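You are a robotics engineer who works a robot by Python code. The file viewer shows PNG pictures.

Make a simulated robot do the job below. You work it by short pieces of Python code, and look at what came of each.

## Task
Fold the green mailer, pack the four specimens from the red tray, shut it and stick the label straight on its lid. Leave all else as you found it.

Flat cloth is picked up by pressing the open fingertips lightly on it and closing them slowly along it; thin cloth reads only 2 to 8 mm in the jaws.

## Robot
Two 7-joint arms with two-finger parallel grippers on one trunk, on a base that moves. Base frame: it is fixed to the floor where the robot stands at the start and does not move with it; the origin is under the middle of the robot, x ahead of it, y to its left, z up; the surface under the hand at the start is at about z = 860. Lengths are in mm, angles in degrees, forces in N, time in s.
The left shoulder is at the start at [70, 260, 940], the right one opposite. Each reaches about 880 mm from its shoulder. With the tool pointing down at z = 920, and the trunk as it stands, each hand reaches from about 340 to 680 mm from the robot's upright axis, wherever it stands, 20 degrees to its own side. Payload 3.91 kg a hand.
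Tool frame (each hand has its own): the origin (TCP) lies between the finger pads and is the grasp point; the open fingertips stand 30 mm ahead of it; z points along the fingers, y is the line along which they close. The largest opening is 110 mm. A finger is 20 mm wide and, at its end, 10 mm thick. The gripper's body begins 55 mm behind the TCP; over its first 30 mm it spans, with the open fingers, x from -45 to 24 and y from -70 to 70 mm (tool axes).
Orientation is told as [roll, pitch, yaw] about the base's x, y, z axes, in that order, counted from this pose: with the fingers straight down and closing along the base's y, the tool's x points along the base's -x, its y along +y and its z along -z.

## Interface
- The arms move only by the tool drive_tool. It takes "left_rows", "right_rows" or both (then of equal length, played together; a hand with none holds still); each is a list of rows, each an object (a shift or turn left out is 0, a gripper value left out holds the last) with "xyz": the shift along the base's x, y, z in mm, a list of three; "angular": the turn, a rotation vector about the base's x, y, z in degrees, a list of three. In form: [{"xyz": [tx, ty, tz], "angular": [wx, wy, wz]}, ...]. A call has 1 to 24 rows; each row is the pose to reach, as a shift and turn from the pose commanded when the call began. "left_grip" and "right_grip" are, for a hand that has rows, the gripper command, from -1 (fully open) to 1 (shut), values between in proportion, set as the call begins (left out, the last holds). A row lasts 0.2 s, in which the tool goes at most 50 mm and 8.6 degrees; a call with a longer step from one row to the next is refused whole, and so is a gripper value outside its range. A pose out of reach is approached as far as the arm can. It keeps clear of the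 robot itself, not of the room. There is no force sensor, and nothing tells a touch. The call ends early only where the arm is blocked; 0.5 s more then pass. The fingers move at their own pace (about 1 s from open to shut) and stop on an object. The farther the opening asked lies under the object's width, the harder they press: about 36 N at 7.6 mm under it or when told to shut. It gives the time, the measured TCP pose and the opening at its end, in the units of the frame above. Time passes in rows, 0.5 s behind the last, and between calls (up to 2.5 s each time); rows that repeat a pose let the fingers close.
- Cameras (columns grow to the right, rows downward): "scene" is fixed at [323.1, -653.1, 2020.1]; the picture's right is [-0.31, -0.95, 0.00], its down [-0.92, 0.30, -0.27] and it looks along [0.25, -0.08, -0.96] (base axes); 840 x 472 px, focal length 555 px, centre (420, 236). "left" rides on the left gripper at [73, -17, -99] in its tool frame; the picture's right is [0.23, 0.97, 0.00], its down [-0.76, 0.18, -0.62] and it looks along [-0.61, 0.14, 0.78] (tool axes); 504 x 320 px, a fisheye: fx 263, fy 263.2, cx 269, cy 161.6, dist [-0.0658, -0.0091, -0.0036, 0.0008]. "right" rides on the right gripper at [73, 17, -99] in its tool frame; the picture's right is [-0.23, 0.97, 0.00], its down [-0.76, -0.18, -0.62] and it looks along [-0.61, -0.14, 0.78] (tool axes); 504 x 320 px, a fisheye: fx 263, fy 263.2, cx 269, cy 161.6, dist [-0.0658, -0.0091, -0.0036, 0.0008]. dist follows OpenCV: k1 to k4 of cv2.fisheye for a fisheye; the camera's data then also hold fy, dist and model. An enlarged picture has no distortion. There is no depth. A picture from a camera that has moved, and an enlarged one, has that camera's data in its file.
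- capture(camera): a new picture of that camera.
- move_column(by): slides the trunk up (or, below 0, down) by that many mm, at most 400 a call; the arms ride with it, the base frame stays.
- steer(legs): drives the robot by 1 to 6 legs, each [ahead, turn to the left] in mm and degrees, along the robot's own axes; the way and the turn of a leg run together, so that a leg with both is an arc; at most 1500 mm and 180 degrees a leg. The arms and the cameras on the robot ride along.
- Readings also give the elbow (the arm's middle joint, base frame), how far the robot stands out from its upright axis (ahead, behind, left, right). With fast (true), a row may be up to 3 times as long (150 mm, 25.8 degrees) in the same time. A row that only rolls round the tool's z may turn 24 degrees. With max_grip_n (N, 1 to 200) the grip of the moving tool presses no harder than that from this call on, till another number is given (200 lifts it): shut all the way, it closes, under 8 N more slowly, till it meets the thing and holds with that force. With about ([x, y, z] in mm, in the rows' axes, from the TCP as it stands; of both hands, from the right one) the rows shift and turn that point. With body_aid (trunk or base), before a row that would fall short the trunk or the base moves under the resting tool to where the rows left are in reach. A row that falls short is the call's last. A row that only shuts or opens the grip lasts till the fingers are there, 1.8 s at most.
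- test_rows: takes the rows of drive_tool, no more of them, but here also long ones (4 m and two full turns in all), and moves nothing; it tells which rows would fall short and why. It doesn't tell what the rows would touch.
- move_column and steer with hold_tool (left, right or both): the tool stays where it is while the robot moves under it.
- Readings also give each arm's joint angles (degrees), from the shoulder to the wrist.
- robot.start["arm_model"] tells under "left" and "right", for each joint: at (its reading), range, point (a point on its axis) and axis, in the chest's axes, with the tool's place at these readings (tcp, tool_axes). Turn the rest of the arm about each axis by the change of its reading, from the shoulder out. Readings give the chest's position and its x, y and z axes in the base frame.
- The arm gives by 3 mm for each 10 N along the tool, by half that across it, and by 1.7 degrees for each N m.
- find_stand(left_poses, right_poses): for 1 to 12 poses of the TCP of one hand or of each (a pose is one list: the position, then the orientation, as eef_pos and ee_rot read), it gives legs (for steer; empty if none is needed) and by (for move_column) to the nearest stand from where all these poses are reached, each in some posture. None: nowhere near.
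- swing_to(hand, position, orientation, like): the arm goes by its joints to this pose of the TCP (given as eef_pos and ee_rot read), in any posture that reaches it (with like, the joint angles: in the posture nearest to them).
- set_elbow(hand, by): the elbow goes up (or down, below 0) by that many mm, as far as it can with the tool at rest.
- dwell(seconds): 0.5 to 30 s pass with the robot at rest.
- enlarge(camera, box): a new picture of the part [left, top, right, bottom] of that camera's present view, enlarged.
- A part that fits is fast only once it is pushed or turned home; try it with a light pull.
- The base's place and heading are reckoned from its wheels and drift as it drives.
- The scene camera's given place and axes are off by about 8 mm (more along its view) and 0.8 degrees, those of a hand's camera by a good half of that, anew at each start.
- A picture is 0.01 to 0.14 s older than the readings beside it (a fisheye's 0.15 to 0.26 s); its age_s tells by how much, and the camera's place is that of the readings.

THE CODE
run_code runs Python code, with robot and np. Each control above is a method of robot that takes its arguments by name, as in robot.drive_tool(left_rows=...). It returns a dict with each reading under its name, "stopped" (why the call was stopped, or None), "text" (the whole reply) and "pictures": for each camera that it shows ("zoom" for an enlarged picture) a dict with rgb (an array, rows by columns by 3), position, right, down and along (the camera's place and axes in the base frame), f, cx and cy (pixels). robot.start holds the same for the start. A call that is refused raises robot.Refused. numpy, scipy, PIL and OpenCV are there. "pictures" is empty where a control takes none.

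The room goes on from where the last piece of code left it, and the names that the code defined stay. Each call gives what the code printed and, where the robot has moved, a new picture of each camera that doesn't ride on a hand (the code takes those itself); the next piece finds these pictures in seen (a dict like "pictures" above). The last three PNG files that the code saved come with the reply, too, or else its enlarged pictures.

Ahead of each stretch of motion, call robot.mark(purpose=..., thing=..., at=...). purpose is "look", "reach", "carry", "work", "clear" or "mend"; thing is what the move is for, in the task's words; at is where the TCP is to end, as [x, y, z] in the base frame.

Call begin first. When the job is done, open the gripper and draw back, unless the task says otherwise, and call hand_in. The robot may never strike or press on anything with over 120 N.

Request:
begin()

```text
The code runs in /workdir/runs/start0.
time: 0.0
left_eef_pos: [316.5, -9.2, 1089.2]
left_ee_rot: [0.0, 0.0, 0.2]
left_width: 110.0
left_joint angles: [162.4, 0.1, -102.2, 92.7, -70.0, 71.6, -171.8]
left_elbow: [189.9, 230.6, 1299.5]
right_eef_pos: [399.2, -452.2, 1033.1]
right_ee_rot: [0.1, -0.2, -0.1]
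right_width: 110.1
right_joint angles: [-8.5, 146.7, 19.7, 97.1, -83.6, 55.6, 115.6]
right_elbow: [147.2, -458.8, 1256.1]
trunk travel left (down, up): [-450.0, 490.0]
robot x, y, heading: [1.0, -4.4, -0.1]
stands out: [450.0, 284.0, 323.0, 539.0]
chest position: [-0.1, 0.2, 940.2]
chest axes: [[1.0, 0.0, -0.0001], [0.0, 1.0, 0.0002], [0.0001, -0.0002, 1.0]]
at 0 s; pictures: scene
```

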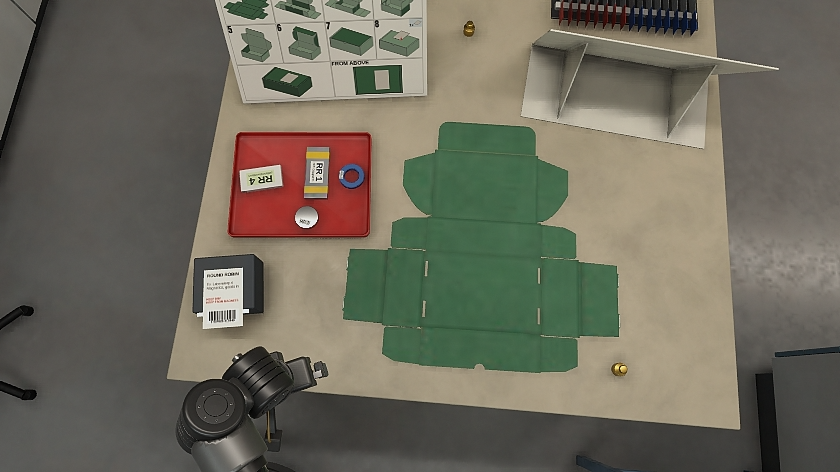

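```python
print(robot.start.keys())
for k,v in robot.start.items():
    if k not in ('pictures','text'): print(k, v)
for c,p in robot.start['pictures'].items():
    print(c,{k:v for k,v in p.items() if k!='rgb'})
r=robot.enlarge(camera='scene', box=[210,0,440,110])
r=robot.enlarge(camera='scene', box=[330,110,640,390])
r=robot.enlarge(camera='scene', box=[180,120,390,340])
```

```text
dict_keys(['stopped', 'text', 'time', 'left_eef_pos', 'left_ee_rot', 'left_width', 'left_joint angles', 'left_elbow', 'right_eef_pos', 'right_ee_rot', 'right_width', 'right_joint angles', 'right_elbow', 'trunk travel left (down, up)', 'robot x, y, heading', 'stands out', 'chest position', 'chest axes', 'pictures', 'arm_model'])
stopped None
time 0.0
left_eef_pos [316.5, -9.2, 1089.2]
left_ee_rot [0.0, 0.0, 0.2]
left_width 110.0
left_joint angles [162.4, 0.1, -102.2, 92.7, -70.0, 71.6, -171.8]
left_elbow [189.9, 230.6, 1299.5]
right_eef_pos [399.2, -452.2, 1033.1]
right_ee_rot [0.1, -0.2, -0.1]
right_width 110.1
right_joint angles [-8.5, 146.7, 19.7, 97.1, -83.6, 55.6, 115.6]
right_elbow [147.2, -458.8, 1256.1]
trunk travel left (down, up) [-450.0, 490.0]
robot x, y, heading [1.0, -4.4, -0.1]
stands out [450.0, 284.0, 323.0, 539.0]
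chest position [-0.1, 0.2, 940.2]
chest axes [[1.0, 0.0, -0.0001], [0.0, 1.0, 0.0002], [0.0001, -0.0002, 1.0]]
arm_model {'left': {'at': [162.4, 0.1, -102.18, 92.72, -70.04, 71.65, -171.76], 'range': [[-66.0, 170.0], [-23.0, 147.0], [-147.0, 147.0], [2.0, 144.0], [-84.0, 84.0], [-115.0, 115.0], [-172.0, 172.0]], 'point': [[69.9, 188.0, 0.0], [69.9, 260.3, 0.0], [104.2, 260.6, 108.2], [190.5, 230.8, 358.8], [243.6, 2.8, 363.4], [316.5, -7.7, 339.0], [316.5, -7.7, 284.0]], 'axis': [[0.0, -1.0, 0.0002], [-0.9532, 0.0001, 0.3023], [-0.3023, -0.002, -0.9532], [0.9316, 0.2109, -0.2959], [-0.3115, 0.0444, -0.9492], [0.1422, 0.9898, -0.0004], [-0.0002, 0.0004, 1.0]], 'slides': [False, False, False, False, False, False, False], 'tcp': [316.5, -7.8, 149.0], 'tool_axes': [[-1.0, -0.0011, -0.0002], [-0.0011, 1.0, -0.0004], [0.0002, -0.0004, -1.0]]}, 'right': {'at': [-8.47, 146.68, 19.68, 97.08, -83.65, 55.65, 115.59], 'range': [[-66.0, 170.0], [-23.0, 147.0], [-147.0, 147.0], [2.0, 144.0], [-84.0, 84.0], [-115.0, 115.0], [-172.0, 172.0]], 'point': [[69.9, -187.6, 0.1], [69.9, -260.0, 0.1], [83.9, -322.3, 94.0], [146.1, -459.1, 314.3], [370.8, -394.4, 326.5], [398.7, -452.1, 282.7], [398.9, -452.0, 227.7]], 'axis': [[0.0, -1.0, 0.0002], [-0.9891, 0.0, 0.1471], [0.1229, -0.5492, 0.8266], [-0.2569, 0.7869, 0.561], [0.2401, -0.5103, 0.8258], [0.902, 0.4318, 0.0046], [0.0043, 0.0017, -1.0]], 'slides': [False, False, False, False, False, False, False], 'tcp': [399.5, -451.7, 92.8], 'tool_axes': [[-1.0, 0.0002, -0.0043], [0.0001, 1.0, 0.0017], [0.0043, 0.0017, -1.0]]}}
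scene {'position': array([ 323.1, -653.1, 2020.1]), 'right': array([-0.3114, -0.9503,  0.    ]), 'down': array([-0.916 ,  0.3002, -0.2661]), 'along': array([ 0.2528, -0.0829, -0.964 ]), 'f': 555.1, 'cx': 420.0, 'cy': 236.0, 'age_s': 0.094}
right {'position': array([ 325.2, -436.6, 1131.1]), 'right': array([0.2289, 0.9734, 0.0033]), 'down': array([ 0.7576, -0.1802,  0.6273]), 'along': array([ 0.6113, -0.1411, -0.7788]), 'f': 263.0, 'cx': 269.0, 'cy': 161.6, 'fy': 263.2, 'dist': array([-0.0658, -0.0091, -0.0036,  0.0008]), 'model': 'fisheye', 'age_s': 0.21}
left {'position': array([ 244.3,  -25.2, 1188.1]), 'right': array([-2.273e-01,  9.738e-01,  4.000e-04]), 'down': array([0.7613, 0.1774, 0.6236]), 'along': array([ 0.6072,  0.1421, -0.7817]), 'f': 263.0, 'cx': 269.0, 'cy': 161.6, 'fy': 263.2, 'dist': array([-0.0658, -0.0091, -0.0036,  0.0008]), 'model': 'fisheye', 'age_s': 0.156}
at 0 s; pictures: 002_zoom.png, 003_zoom.png, 004_zoom.png
```

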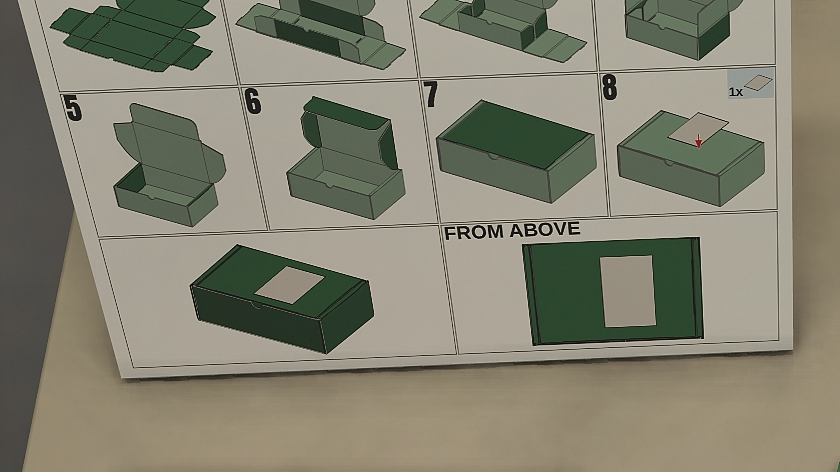

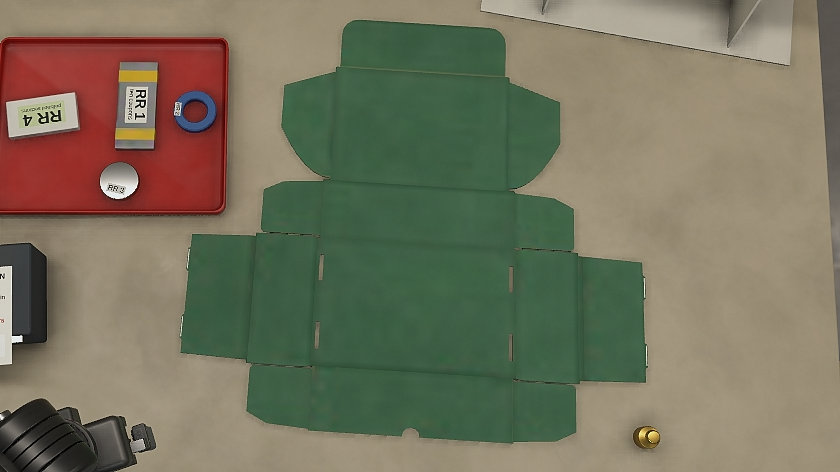

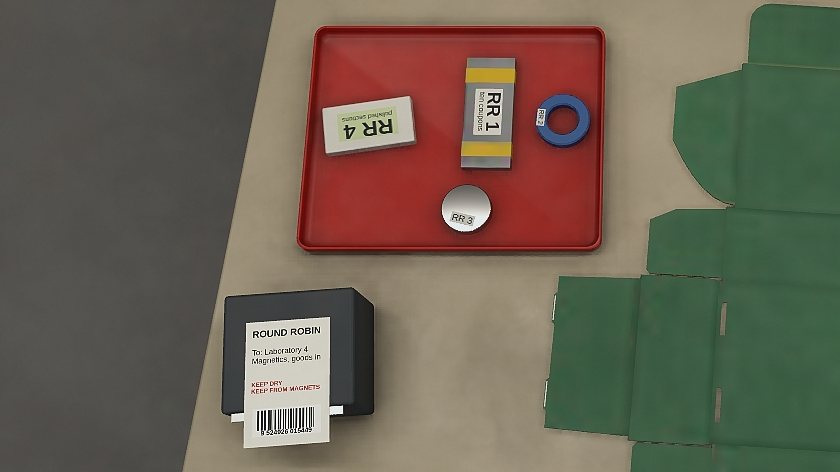

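```python
from PIL import Image
import cv2
def save(p,name,scale=1):
    im=Image.fromarray(p['rgb'])
    if scale!=1: im=im.resize((int(im.width*scale),int(im.height*scale)),Image.LANCZOS)
    im.save(name)
L=robot.capture(camera='left')['pictures']['left']; R=robot.capture(camera='right')['pictures']['right']
save(L,'l.png',2); save(R,'r.png',2)
```

```text
at 0 s; pictures: l.png, r.png
```

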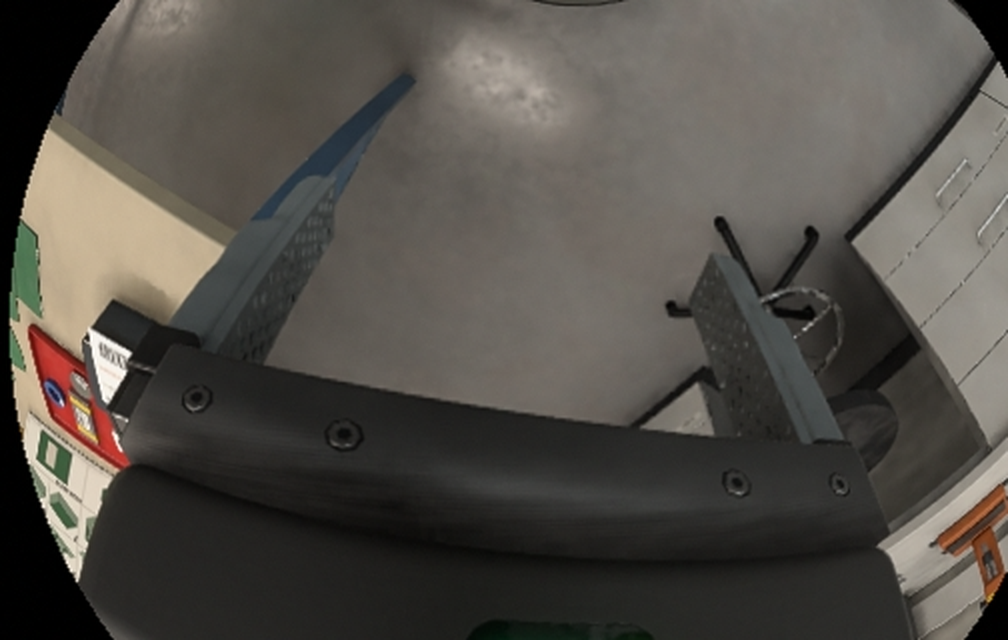

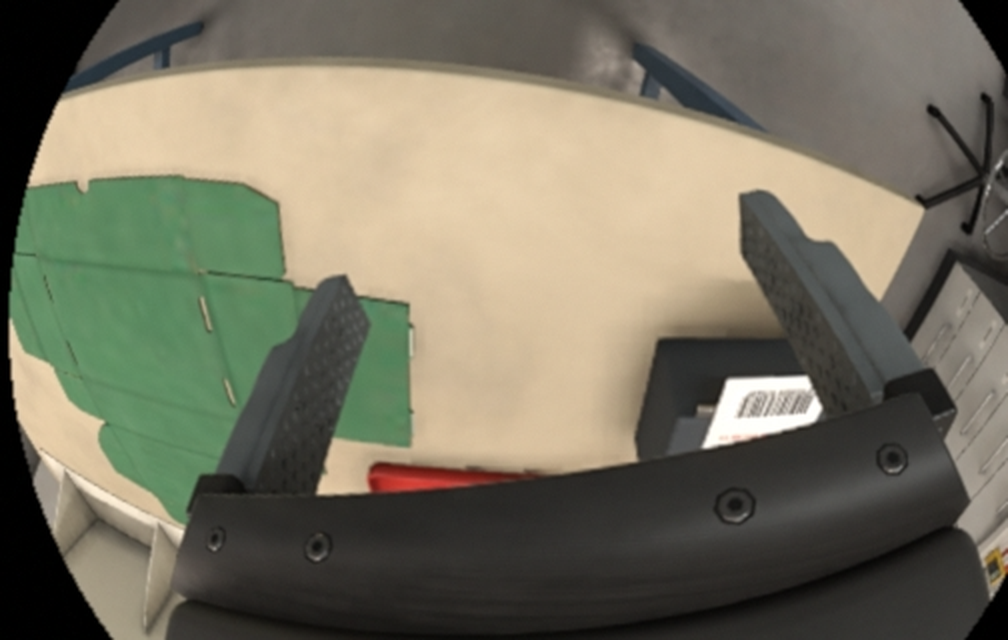

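```python
from scipy.spatial.transform import Rotation as Rot
def ray(p,u,v):
    if p.get('model')=='fisheye':
        K=np.array([[p['f'],0,p['cx']],[0,p['fy'],p['cy']],[0,0,1]])
        xy=cv2.fisheye.undistortPoints(np.array([[[u,v]]],float),K,np.array(p['dist'],float))[0,0]
    else: xy=((u-p['cx'])/p['f'],(v-p['cy'])/p.get('fy',p['f']))
    d=xy[0]*np.array(p['right'])+xy[1]*np.array(p['down'])+np.array(p['along'])
    return np.array(p['position'],float),d/np.linalg.norm(d)
def onz(p,u,v,z=860):
    o,d=ray(p,u,v); return o+d*(z-o[2])/d[2]
def proj(p,P):
    P=np.asarray(P,float); sh=P.shape[:-1]
    Q=P.reshape(-1,3)-np.array(p['position'])
    x=Q@p['right'];y=Q@p['down'];z=Q@p['along']
    if p.get('model')=='fisheye':
        r=np.hypot(x,y)+1e-9; th=np.arctan2(r,z); k=p['dist']
        td=th*(1+k[0]*th**2+k[1]*th**4+k[2]*th**6+k[3]*th**8)
        td=np.where(th>1.5,10,td)
        u=p['cx']+p['f']*td*x/r; v=p['cy']+p['fy']*td*y/r
    else:
        u=p['cx']+p['f']*x/z; v=p['cy']+p.get('fy',p['f'])*y/z
    return np.stack([u,v],-1).reshape(sh+(2,))
S0=robot.start['pictures']['scene']
for n,uv in dict(baseFL=(422,327),baseFR=(541,336),baseBL=(428,251),baseBR=(541,257),tblFL=(167,378),tblFR=(739,429),tray=(300,185),prn=(228,285),brass=(620,369),brass2=(469,28),card1=(243,103),card2=(427,96),lid=(488,125)).items():
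    print(n,onz(S0,*uv).round(1))
for b in ([330,230,480,380],[480,230,630,380],[395,115,580,260]):
    z=robot.enlarge(camera='scene',box=b)['pictures']['zoom']
    print({k:v for k,v in z.items() if k!='rgb'},z['rgb'].shape)
```

```text
baseFL [ 440.  -695.8  860. ]
baseFR [ 345.9 -923.6  860. ]
baseBL [ 590.1 -758.8  860. ]
baseBR [ 502.1 -985.   860. ]
tblFL [ 503.4 -173.1  860. ]
tblFR [   54.5 -1229.2   860. ]
tray [ 822.3 -535.9  860. ]
prn [ 651.6 -333.2  860. ]
brass [  234.1 -1052.    860. ]
brass2 [ 1086.2 -1028.    860. ]
card1 [1059.6 -462.1  860. ]
card2 [ 943.8 -873.8  860. ]
lid [ 829.8 -983.4  860. ]
{'position': array([ 323.1, -653.1, 2020.1]), 'right': array([-0.3114, -0.9503,  0.    ]), 'down': array([-0.916 ,  0.3002, -0.2661]), 'along': array([ 0.2528, -0.0829, -0.964 ]), 'f': 1746.6, 'cx': 467.2, 'cy': 18.9, 'age_s': 0.094} (472, 840, 3)
{'position': array([ 323.1, -653.1, 2020.1]), 'right': array([-0.3114, -0.9503,  0.    ]), 'down': array([-0.916 ,  0.3002, -0.2661]), 'along': array([ 0.2528, -0.0829, -0.964 ]), 'f': 1746.6, 'cx': -4.8, 'cy': 18.9, 'age_s': 0.094} (472, 840, 3)
{'position': array([ 323.1, -653.1, 2020.1]), 'right': array([-0.3114, -0.9503,  0.    ]), 'down': array([-0.916 ,  0.3002, -0.2661]), 'along': array([ 0.2528, -0.0829, -0.964 ]), 'f': 1806.9, 'cx': 200.3, 'cy': 393.9, 'age_s': 0.094} (472, 840, 3)
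at 0 s; pictures: 007_zoom.png, 008_zoom.png, 009_zoom.png
```

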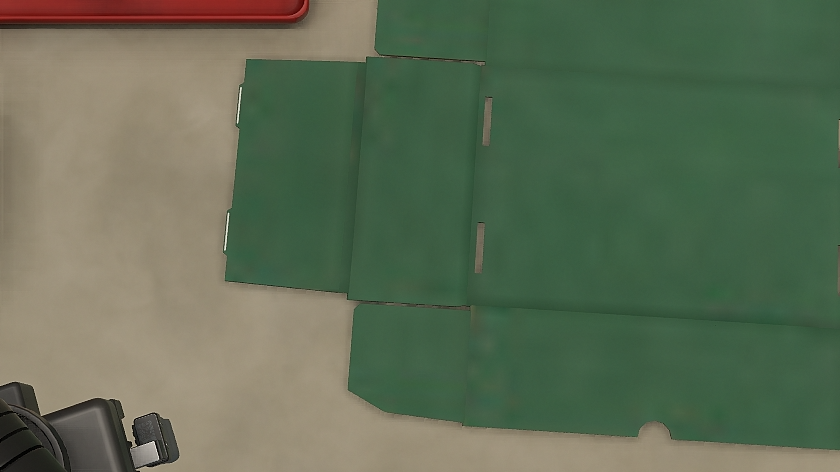

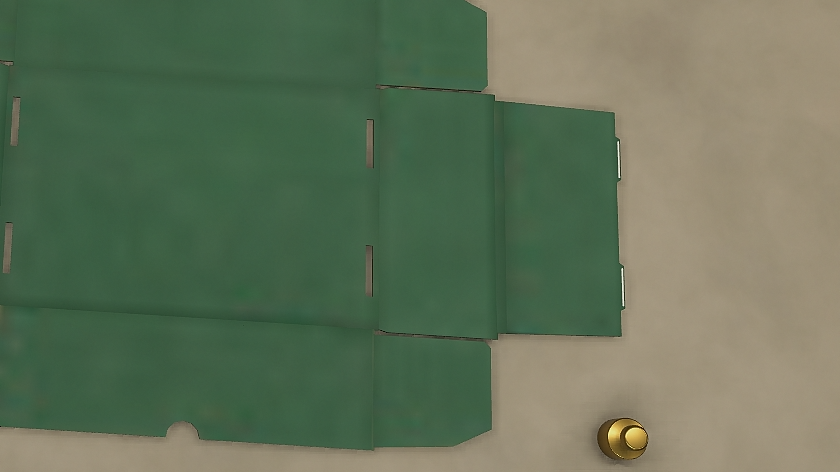

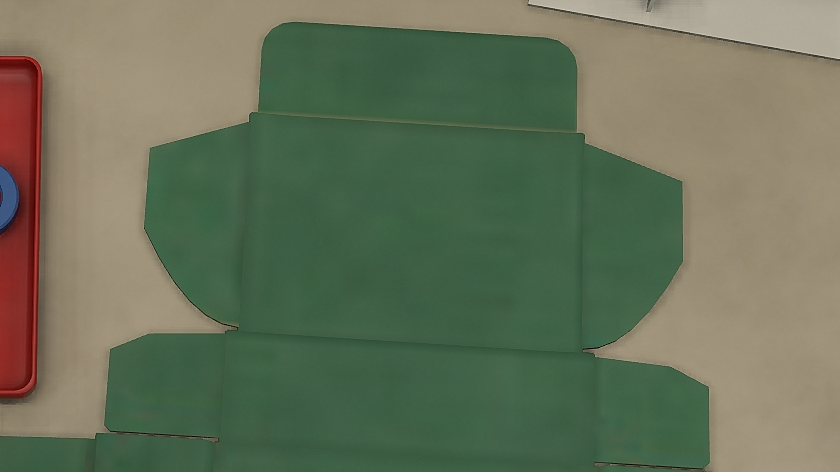

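```python
import os,glob
def zoom(cam,box): return robot.enlarge(camera=cam,box=[int(b) for b in box])['pictures']['zoom']
def tiles(x0,y0,x1,y1,w=140,h=78):
    out=[]
    for v in range(y0,y1,h-6):
        for u in range(x0,x1,w-6):
            u0=min(u,840-w); v0=min(v,472-h)
            out.append(zoom('scene',[u0,v0,u0+w,v0+h]))
    return out
T0=tiles(160,0,790,440)
print(len(T0))
def frame(o,yaw):
    c,s=np.cos(np.radians(yaw)),np.sin(np.radians(yaw))
    return np.array(o,float),np.array([[c,-s,0],[s,c,0],[0,0,1]])
def ortho(pics,fr,xr,yr,z,sc=1.5,grid=50):
    o,Rm=fr
    xs=np.arange(xr[1],xr[0],-1/sc); ys=np.arange(yr[1],yr[0],-1/sc)
    Y,X=np.meshgrid(ys,xs); P=np.stack([X,Y,np.zeros_like(X)+z],-1)@Rm.T+o
    out=np.zeros(X.shape+(3,),np.uint8)
    for p in pics:
        uv=proj(p,P).astype(np.float32); h,w=p['rgb'].shape[:2]
        m=(uv[...,0]>=0)&(uv[...,0]<w-1)&(uv[...,1]>=0)&(uv[...,1]<h-1)
        if m.any():
            im=cv2.remap(p['rgb'],uv[...,0]-.5,uv[...,1]-.5,cv2.INTER_LINEAR,borderMode=cv2.BORDER_REPLICATE); out[m]=im[m]
    if grid:
        ov=out.copy()
        for x in range(int(np.ceil(xr[0]/grid)*grid),int(xr[1])+1,grid):
            r=int(round((xr[1]-x)*sc)); cv2.line(ov,(0,r),(out.shape[1],r),(255,255,0),1); cv2.putText(out,str(x),(2,r-2),0,0.4,(255,255,255),1); cv2.putText(ov,str(x),(2,r-2),0,0.4,(255,255,255),1)
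        for y in range(int(np.ceil(yr[0]/grid)*grid),int(yr[1])+1,grid):
            c=int(round((yr[1]-y)*sc)); cv2.line(ov,(c,0),(c,out.shape[0]),(255,255,0),1); cv2.putText(out,str(y),(c+2,12),0,0.4,(255,255,255),1); cv2.putText(ov,str(y),(c+2,12),0,0.4,(255,255,255),1)
        out=cv2.addWeighted(out,0.75,ov,0.25,0)
    return out
FM=frame([469.5,-840.8,860],-22.0)
Image.fromarray(ortho(T0,FM,(-280,700),(-600,700),0,sc=1.0,grid=100)).save('o1.png')
Image.fromarray(ortho(T0,FM,(-180,420),(-320,320),0,sc=2.0,grid=50)).save('o2.png')
```

```text
35
at 0 s; pictures: o1.png, o2.png
```

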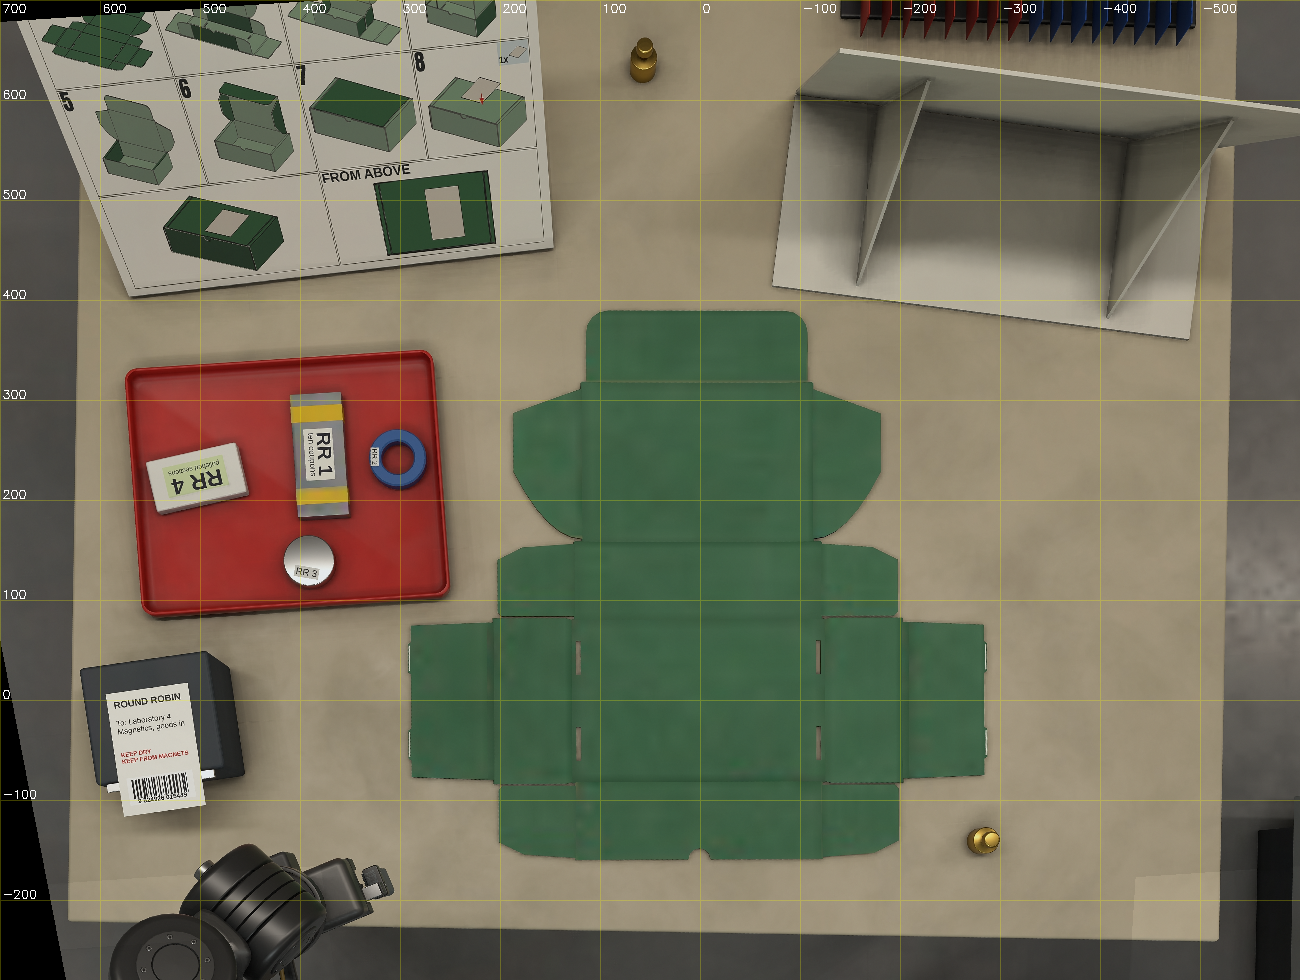

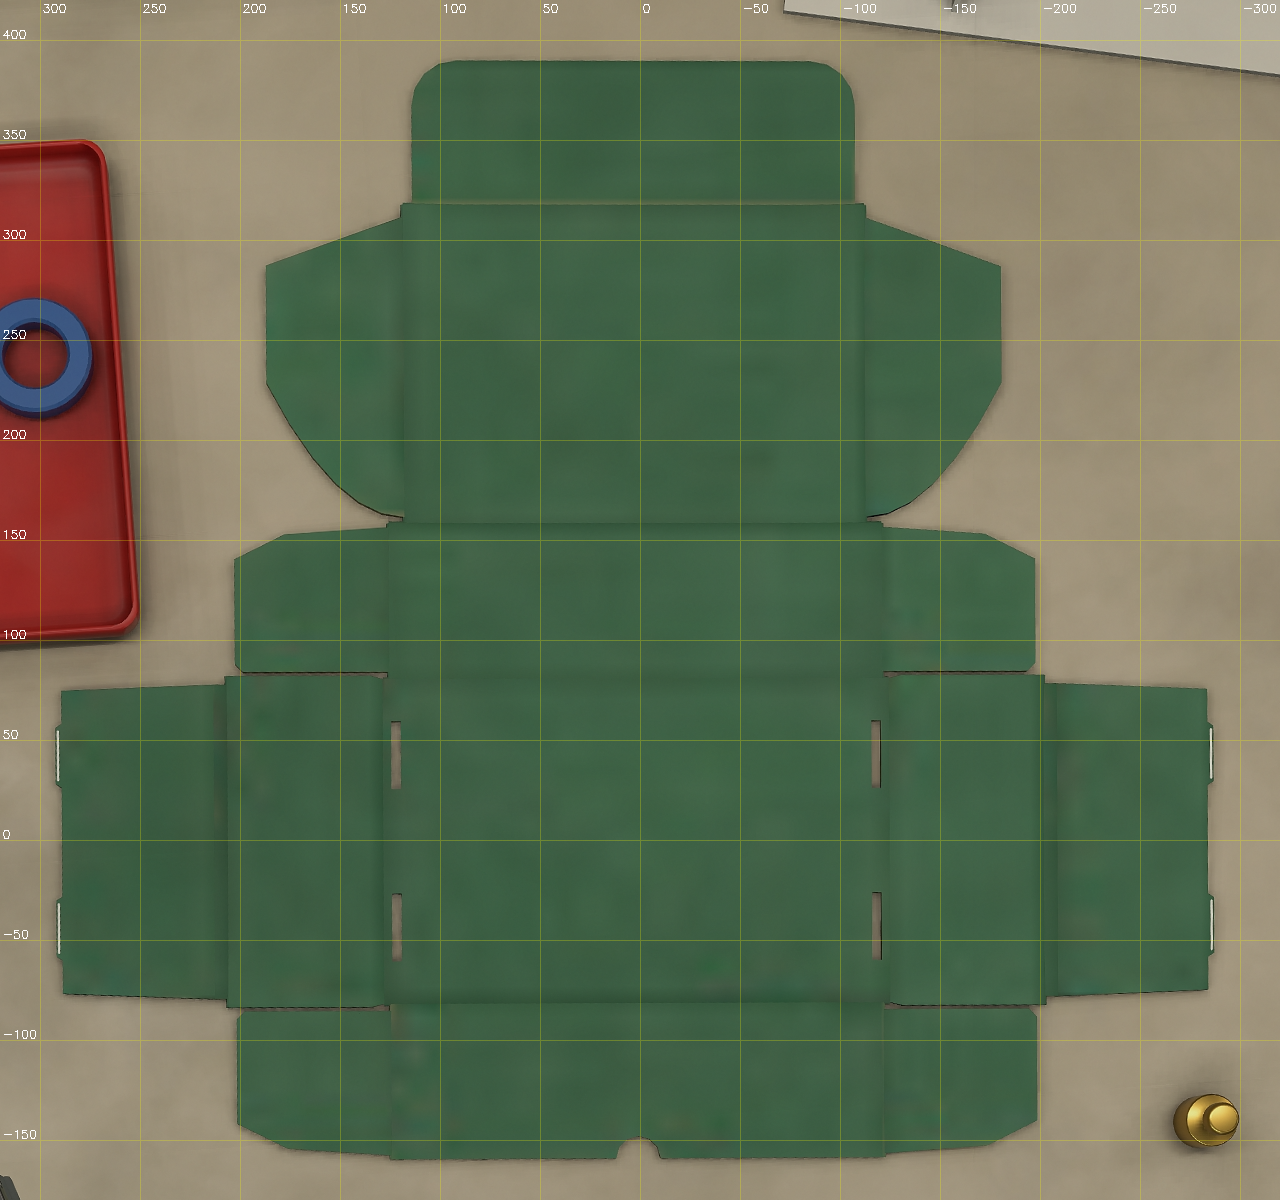

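```python
a=[zoom('scene',b) for b in ([215,0,325,62],[320,0,430,62],[235,50,345,112],[320,50,430,112])]
Image.fromarray(np.vstack([np.hstack([a[0]['rgb'],a[1]['rgb']]),np.hstack([a[2]['rgb'],a[3]['rgb']])])).save('card.png')
a=[zoom('scene',b) for b in ([170,250,310,335],[230,135,380,235])]
Image.fromarray(a[0]['rgb']).save('p.png');Image.fromarray(a[1]['rgb']).save('t.png')
```

```text
at 0 s; pictures: card.png, p.png, t.png
```

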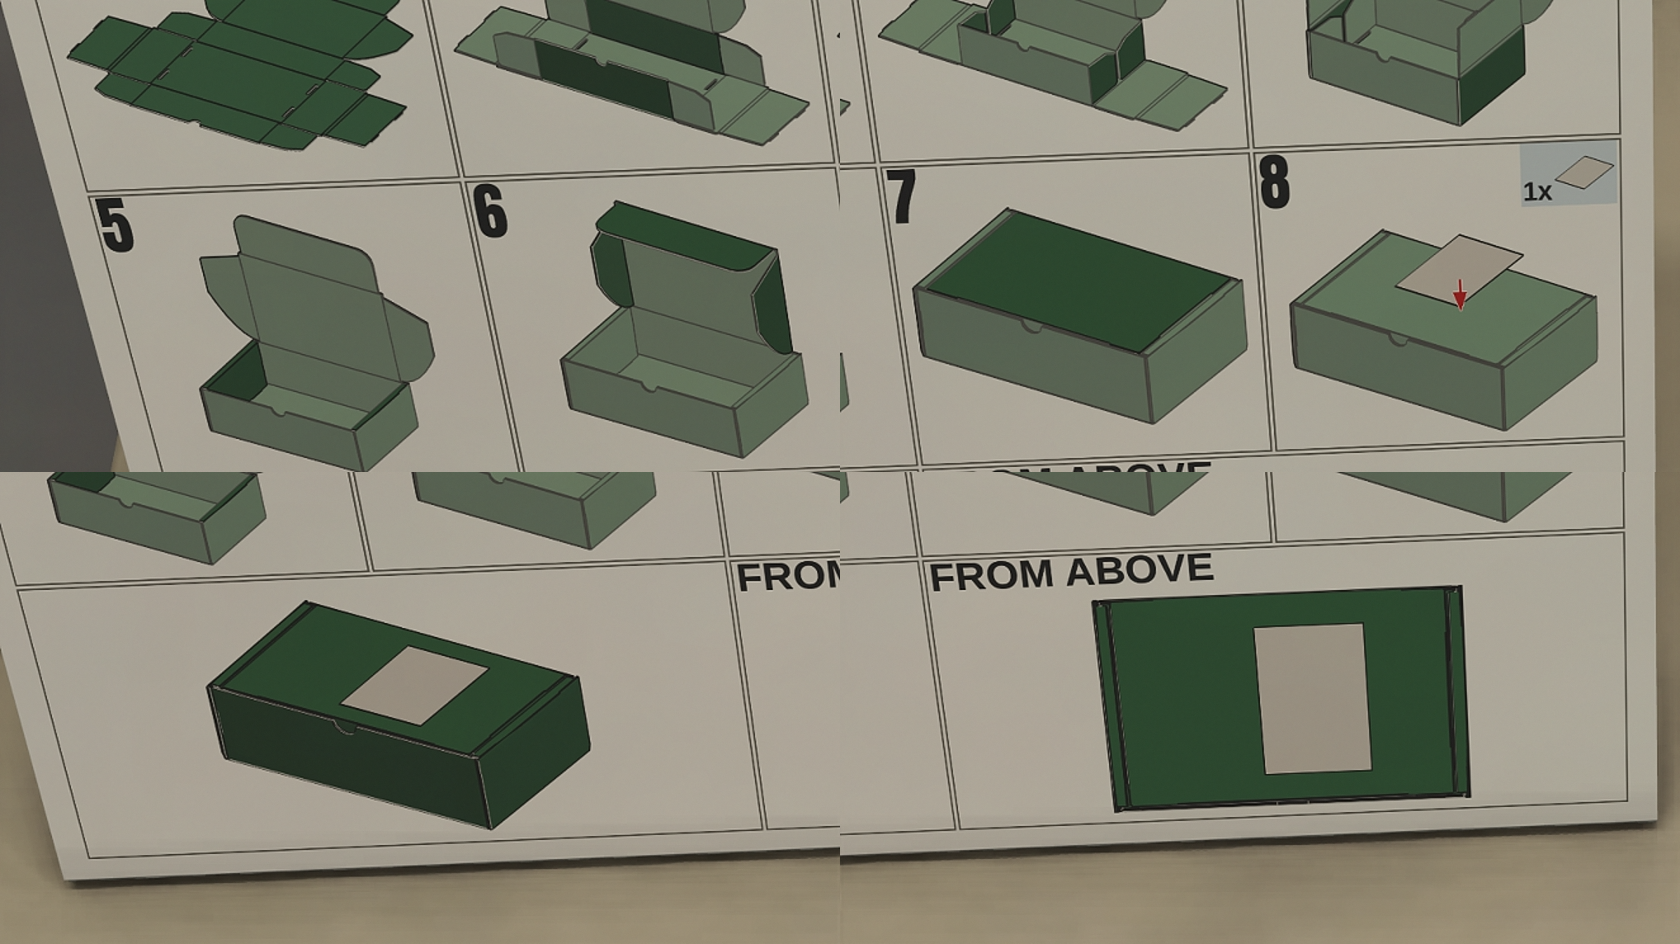

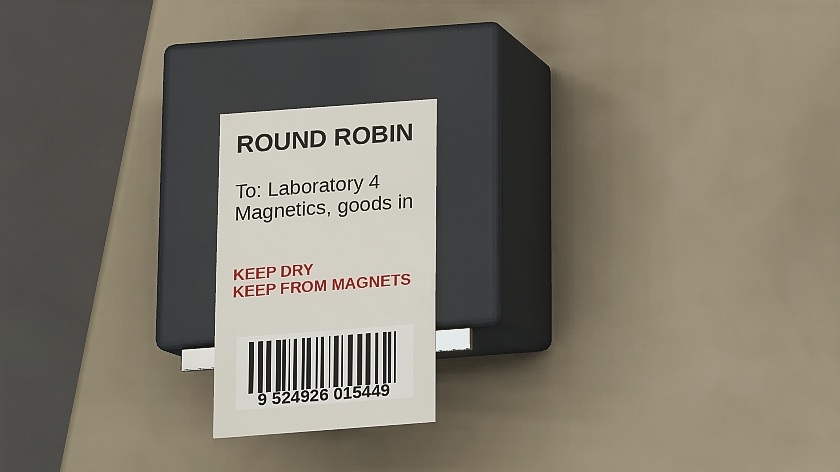

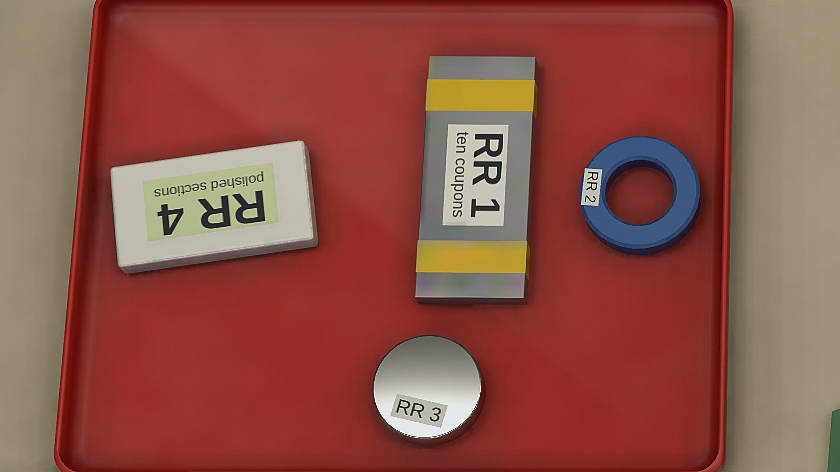

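```python
RZ=[zoom('right',b) for b in ([0,70,160,170],[90,120,230,230],[300,150,440,240])]
for z in RZ: print({k:v for k,v in z.items() if k!='rgb'},z['rgb'].shape)
```

```text
{'position': array([ 325.2, -436.6, 1131.1]), 'right': array([0.2289, 0.9734, 0.0033]), 'down': array([ 0.7576, -0.1802,  0.6273]), 'along': array([ 0.6113, -0.1411, -0.7788]), 'f': 117.5, 'cx': 251.8, 'cy': 251.8, 'age_s': 0.21} (504, 504, 3)
{'position': array([ 325.2, -436.6, 1131.1]), 'right': array([0.2289, 0.9734, 0.0033]), 'down': array([ 0.7576, -0.1802,  0.6273]), 'along': array([ 0.6113, -0.1411, -0.7788]), 'f': 682.3, 'cx': 606.1, 'cy': 204.7, 'age_s': 0.21} (504, 504, 3)
{'position': array([ 325.2, -436.6, 1131.1]), 'right': array([0.2289, 0.9734, 0.0033]), 'down': array([ 0.7576, -0.1802,  0.6273]), 'along': array([ 0.6113, -0.1411, -0.7788]), 'f': 700.3, 'cx': -83.2, 'cy': 136.3, 'age_s': 0.21} (504, 504, 3)
at 0 s; pictures: 051_zoom.png, 052_zoom.png, 053_zoom.png
```

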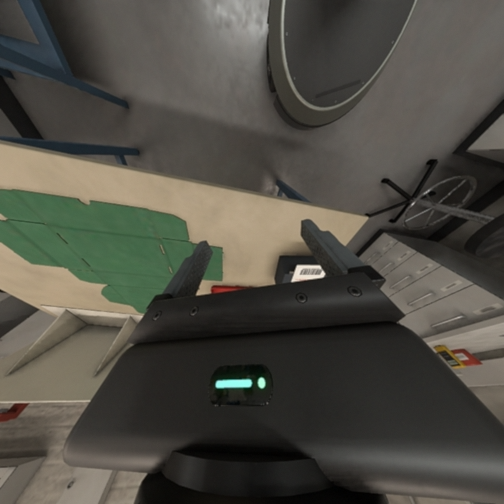

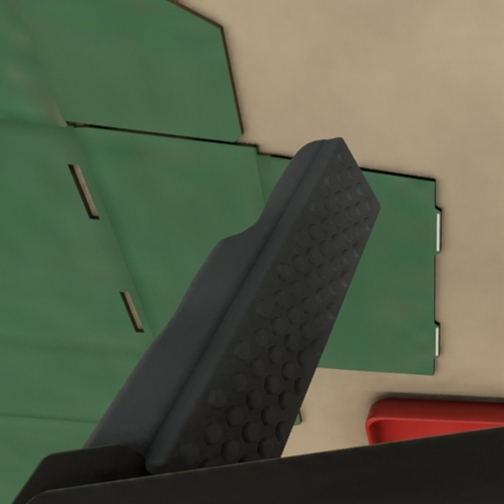

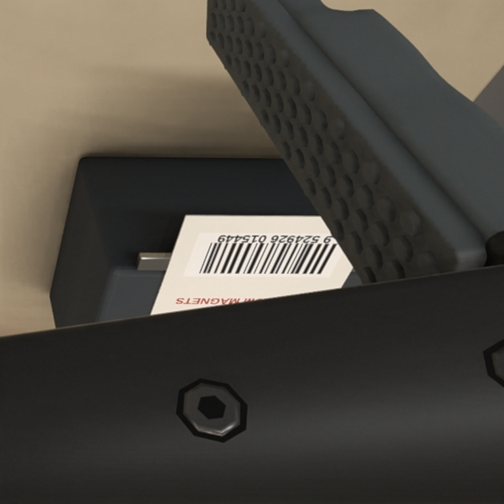

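```python
RT=[zoom('right',b) for b in ([20,75,100,155],[70,75,150,155],[20,130,100,210],[80,130,160,210],[140,130,220,230])]
for z in RT: print(z['f'],z['cx'],z['cy'])
a=ortho([R]+RT,FM,(-250,200),(-150,350),0,sc=2.0,grid=50)
b=ortho(T0,FM,(-250,200),(-150,350),0,sc=2.0,grid=50)
Image.fromarray(np.hstack([a,b])).save('o1.png')
```

```text
440.4 848.0 405.9
834.7 916.5 462.7
522.6 912.4 219.8
1000.7 950.4 208.5
1164.8 690.5 156.2
at 0 s; pictures: o1.png
```

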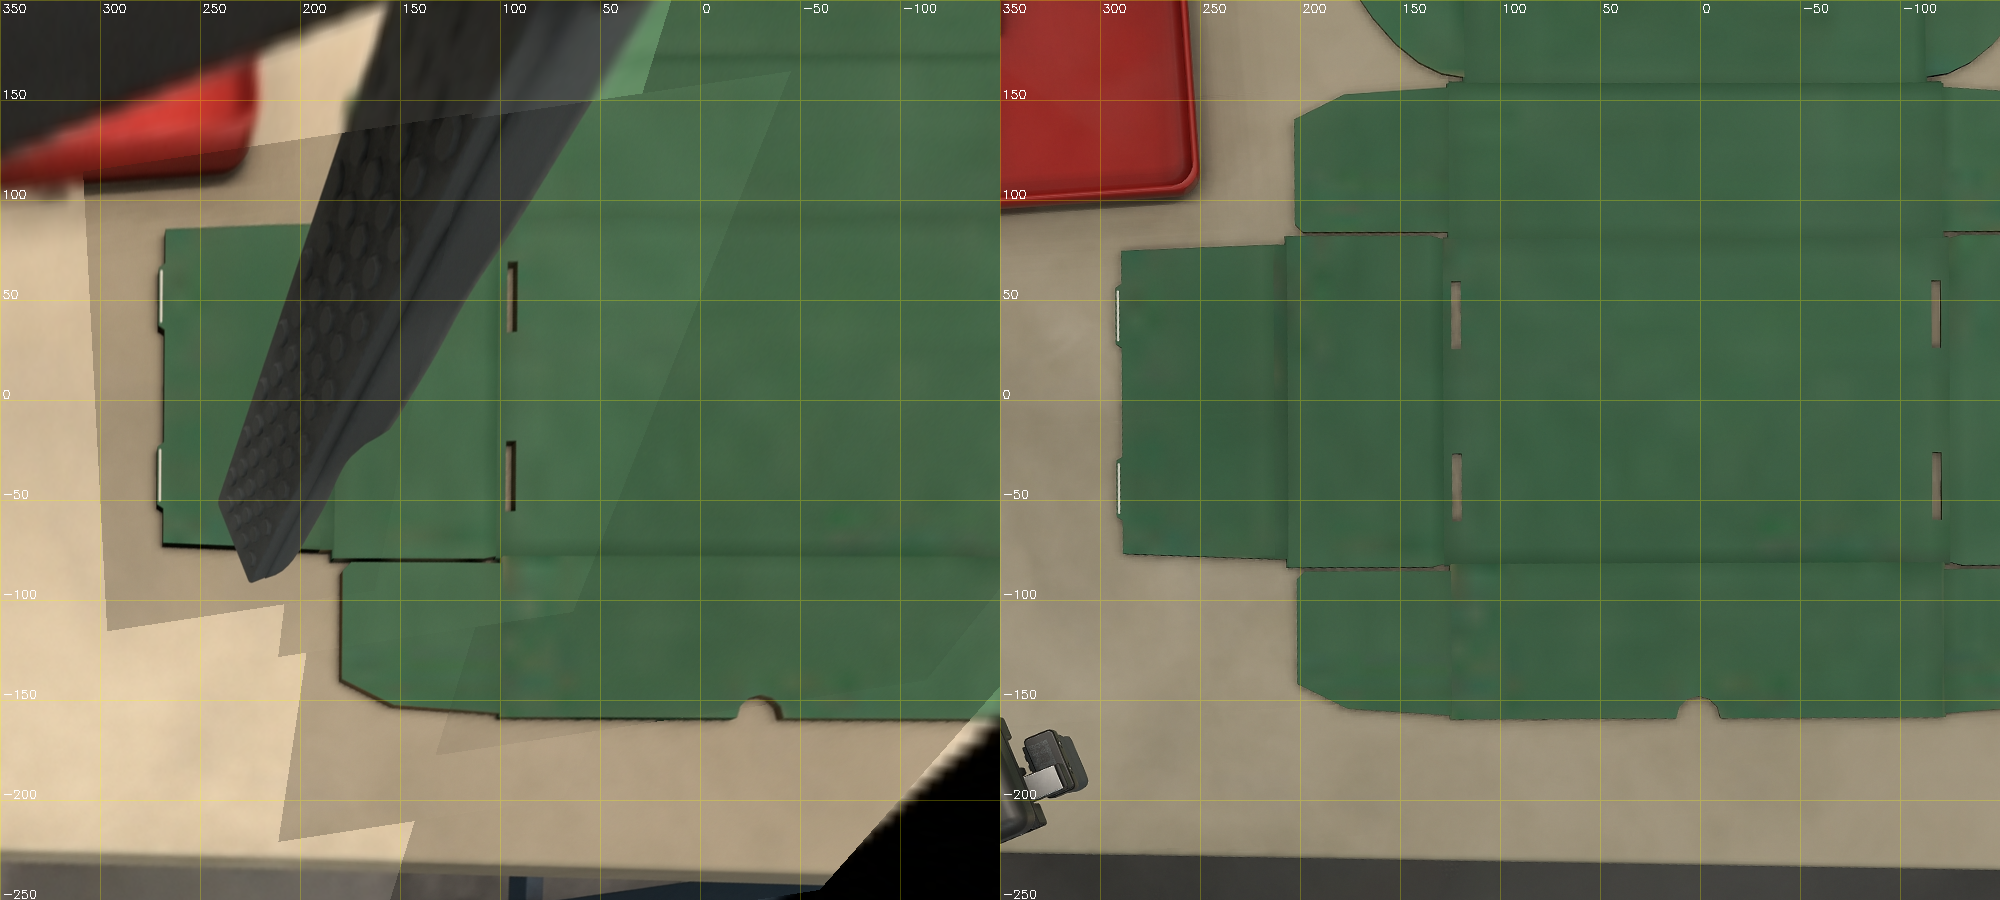

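```python
W=RZ[0]
a=ortho([R,W],FM,(-1100,300),(-800,1100),-830,sc=0.5,grid=100)
b=ortho([S0],FM,(-1100,300),(-800,1100),-830,sc=0.5,grid=100)
Image.fromarray(np.hstack([a,b])).save('o1.png')
f1=zoom('right',[130,125,200,195]); f2=zoom('right',[355,85,435,165]);f3=zoom('left',[335,115,405,185]);f4=zoom('left',[110,75,190,155])
Image.fromarray(np.clip(np.vstack([np.hstack([f1['rgb'],f2['rgb']]),np.hstack([f3['rgb'],f4['rgb']])]).astype(float)*1.5,0,255).astype(np.uint8)).save('f.png')
def toF(fr,P): return (np.asarray(P,float)-fr[0])@fr[1]
def frF(fr,P): return np.asarray(P,float)@fr[1].T+fr[0]
print(toF(FM,[0,0,0]))
```

```text
[-750.28204346  603.69838931 -860.        ]
at 0 s; pictures: o1.png, f.png
```

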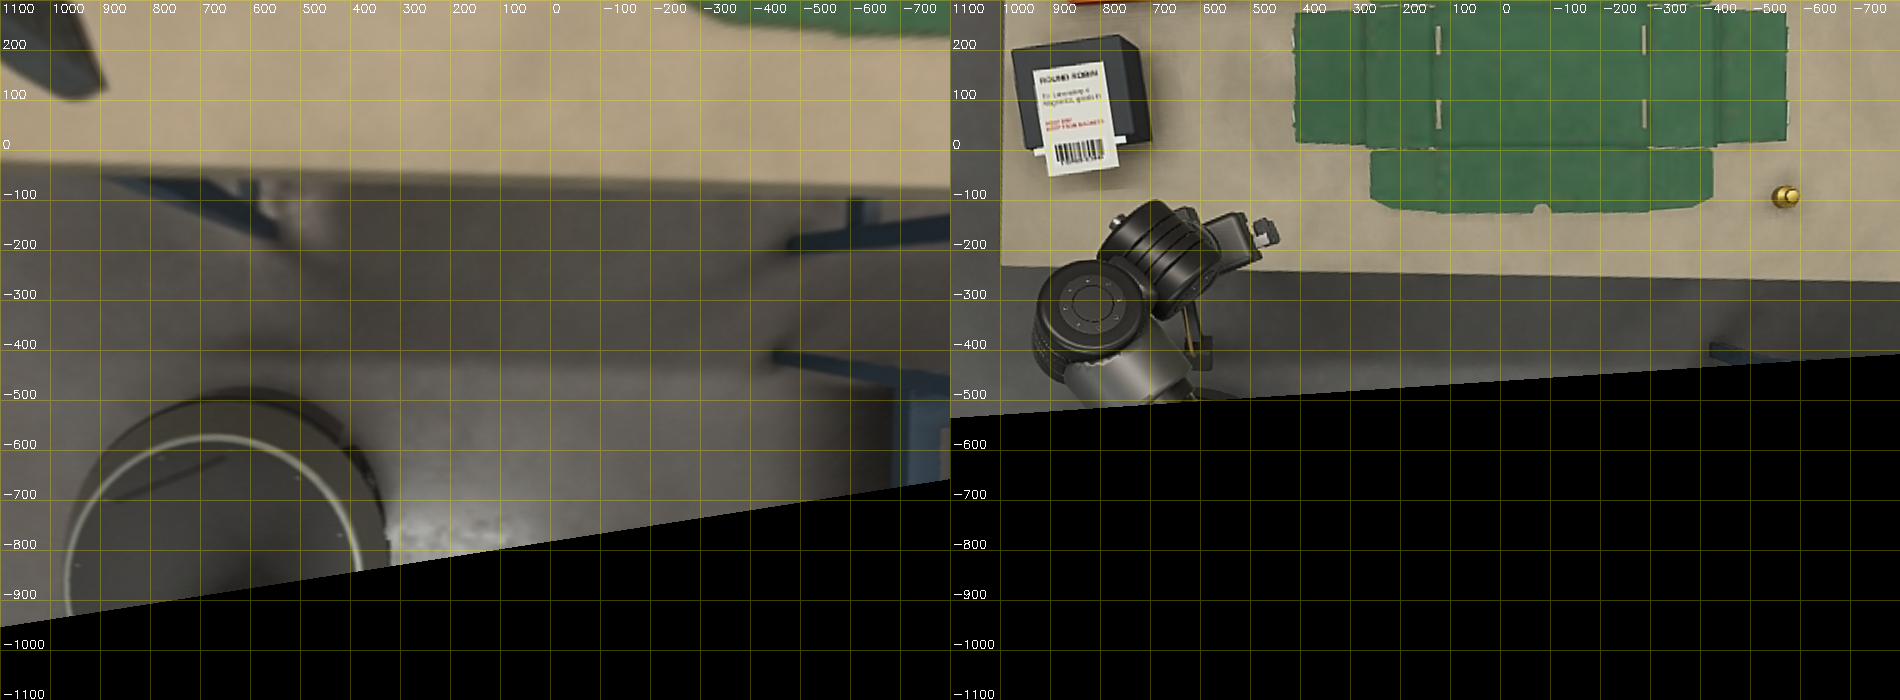

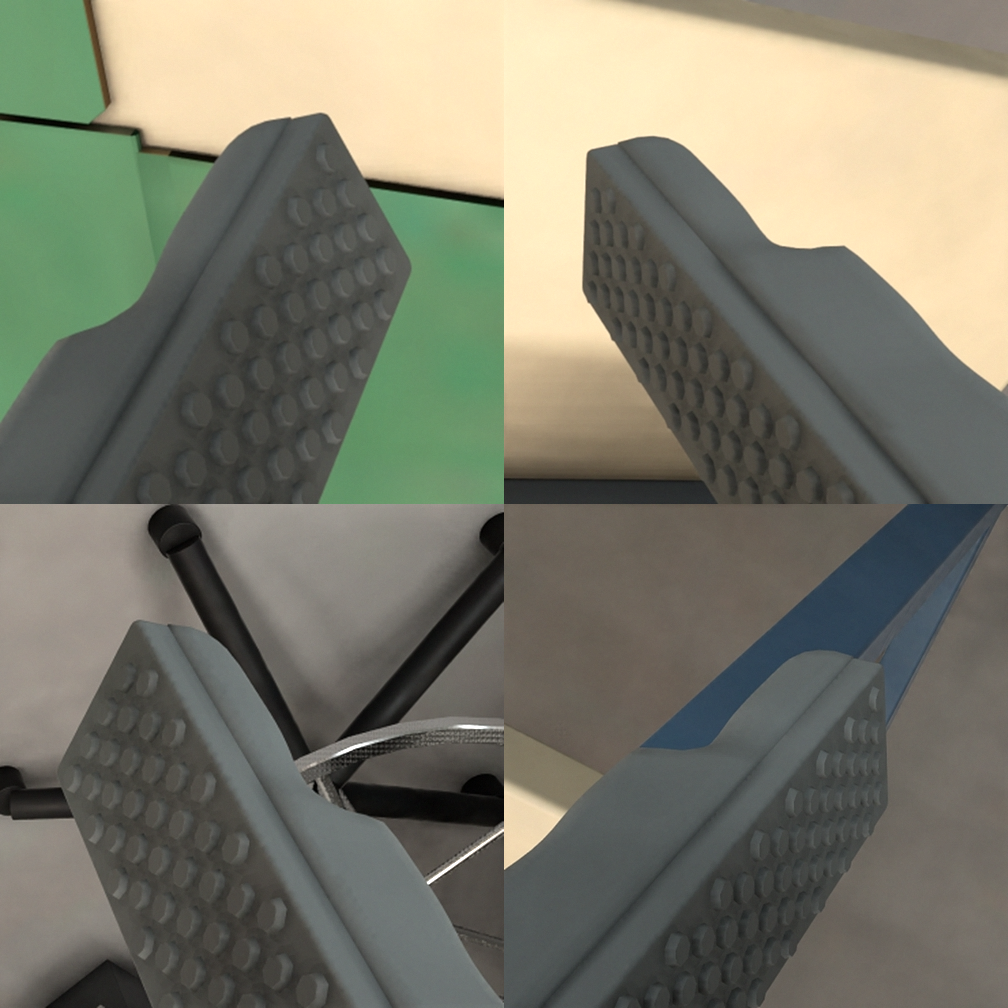

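```python
w1=zoom('right',[0,0,130,110]); w2=zoom('scene',[560,300,840,472]); w3=zoom('left',[0,0,130,110])
print(w1['f'],w1['cx'],w1['cy'])
Image.fromarray(np.clip(np.hstack([w1['rgb'],w3['rgb']])*1.4,0,255).astype(np.uint8)).save('w.png')
Image.fromarray(np.clip(w2['rgb']*1.5,0,255).astype(np.uint8)).save('w2.png')
R0=np.diag([-1.,1,-1])
def rot_of(e): return Rot.from_euler('xyz',e,degrees=True).as_matrix()@R0
st=robot.start
Rt=rot_of(st['right_ee_rot']); pt=np.array(st['right_eef_pos'])
# plane x_tool=+10: rows = -z_tool, cols = y_tool
fr=(pt+Rt[:,0]*10, np.stack([-Rt[:,2],Rt[:,1],Rt[:,0]],1))
ff=[zoom('right',b) for b in ([90,120,220,250],[350,80,490,220])]
Image.fromarray(np.clip(ortho([R]+ff+[f1,f2],fr,(-45,70),(-100,100),0,sc=6,grid=10)*1.4,0,255).astype(np.uint8)).save('f.png')
```

```text
262.8 563.3 563.3
at 0 s; pictures: w.png, w2.png, f.png
```

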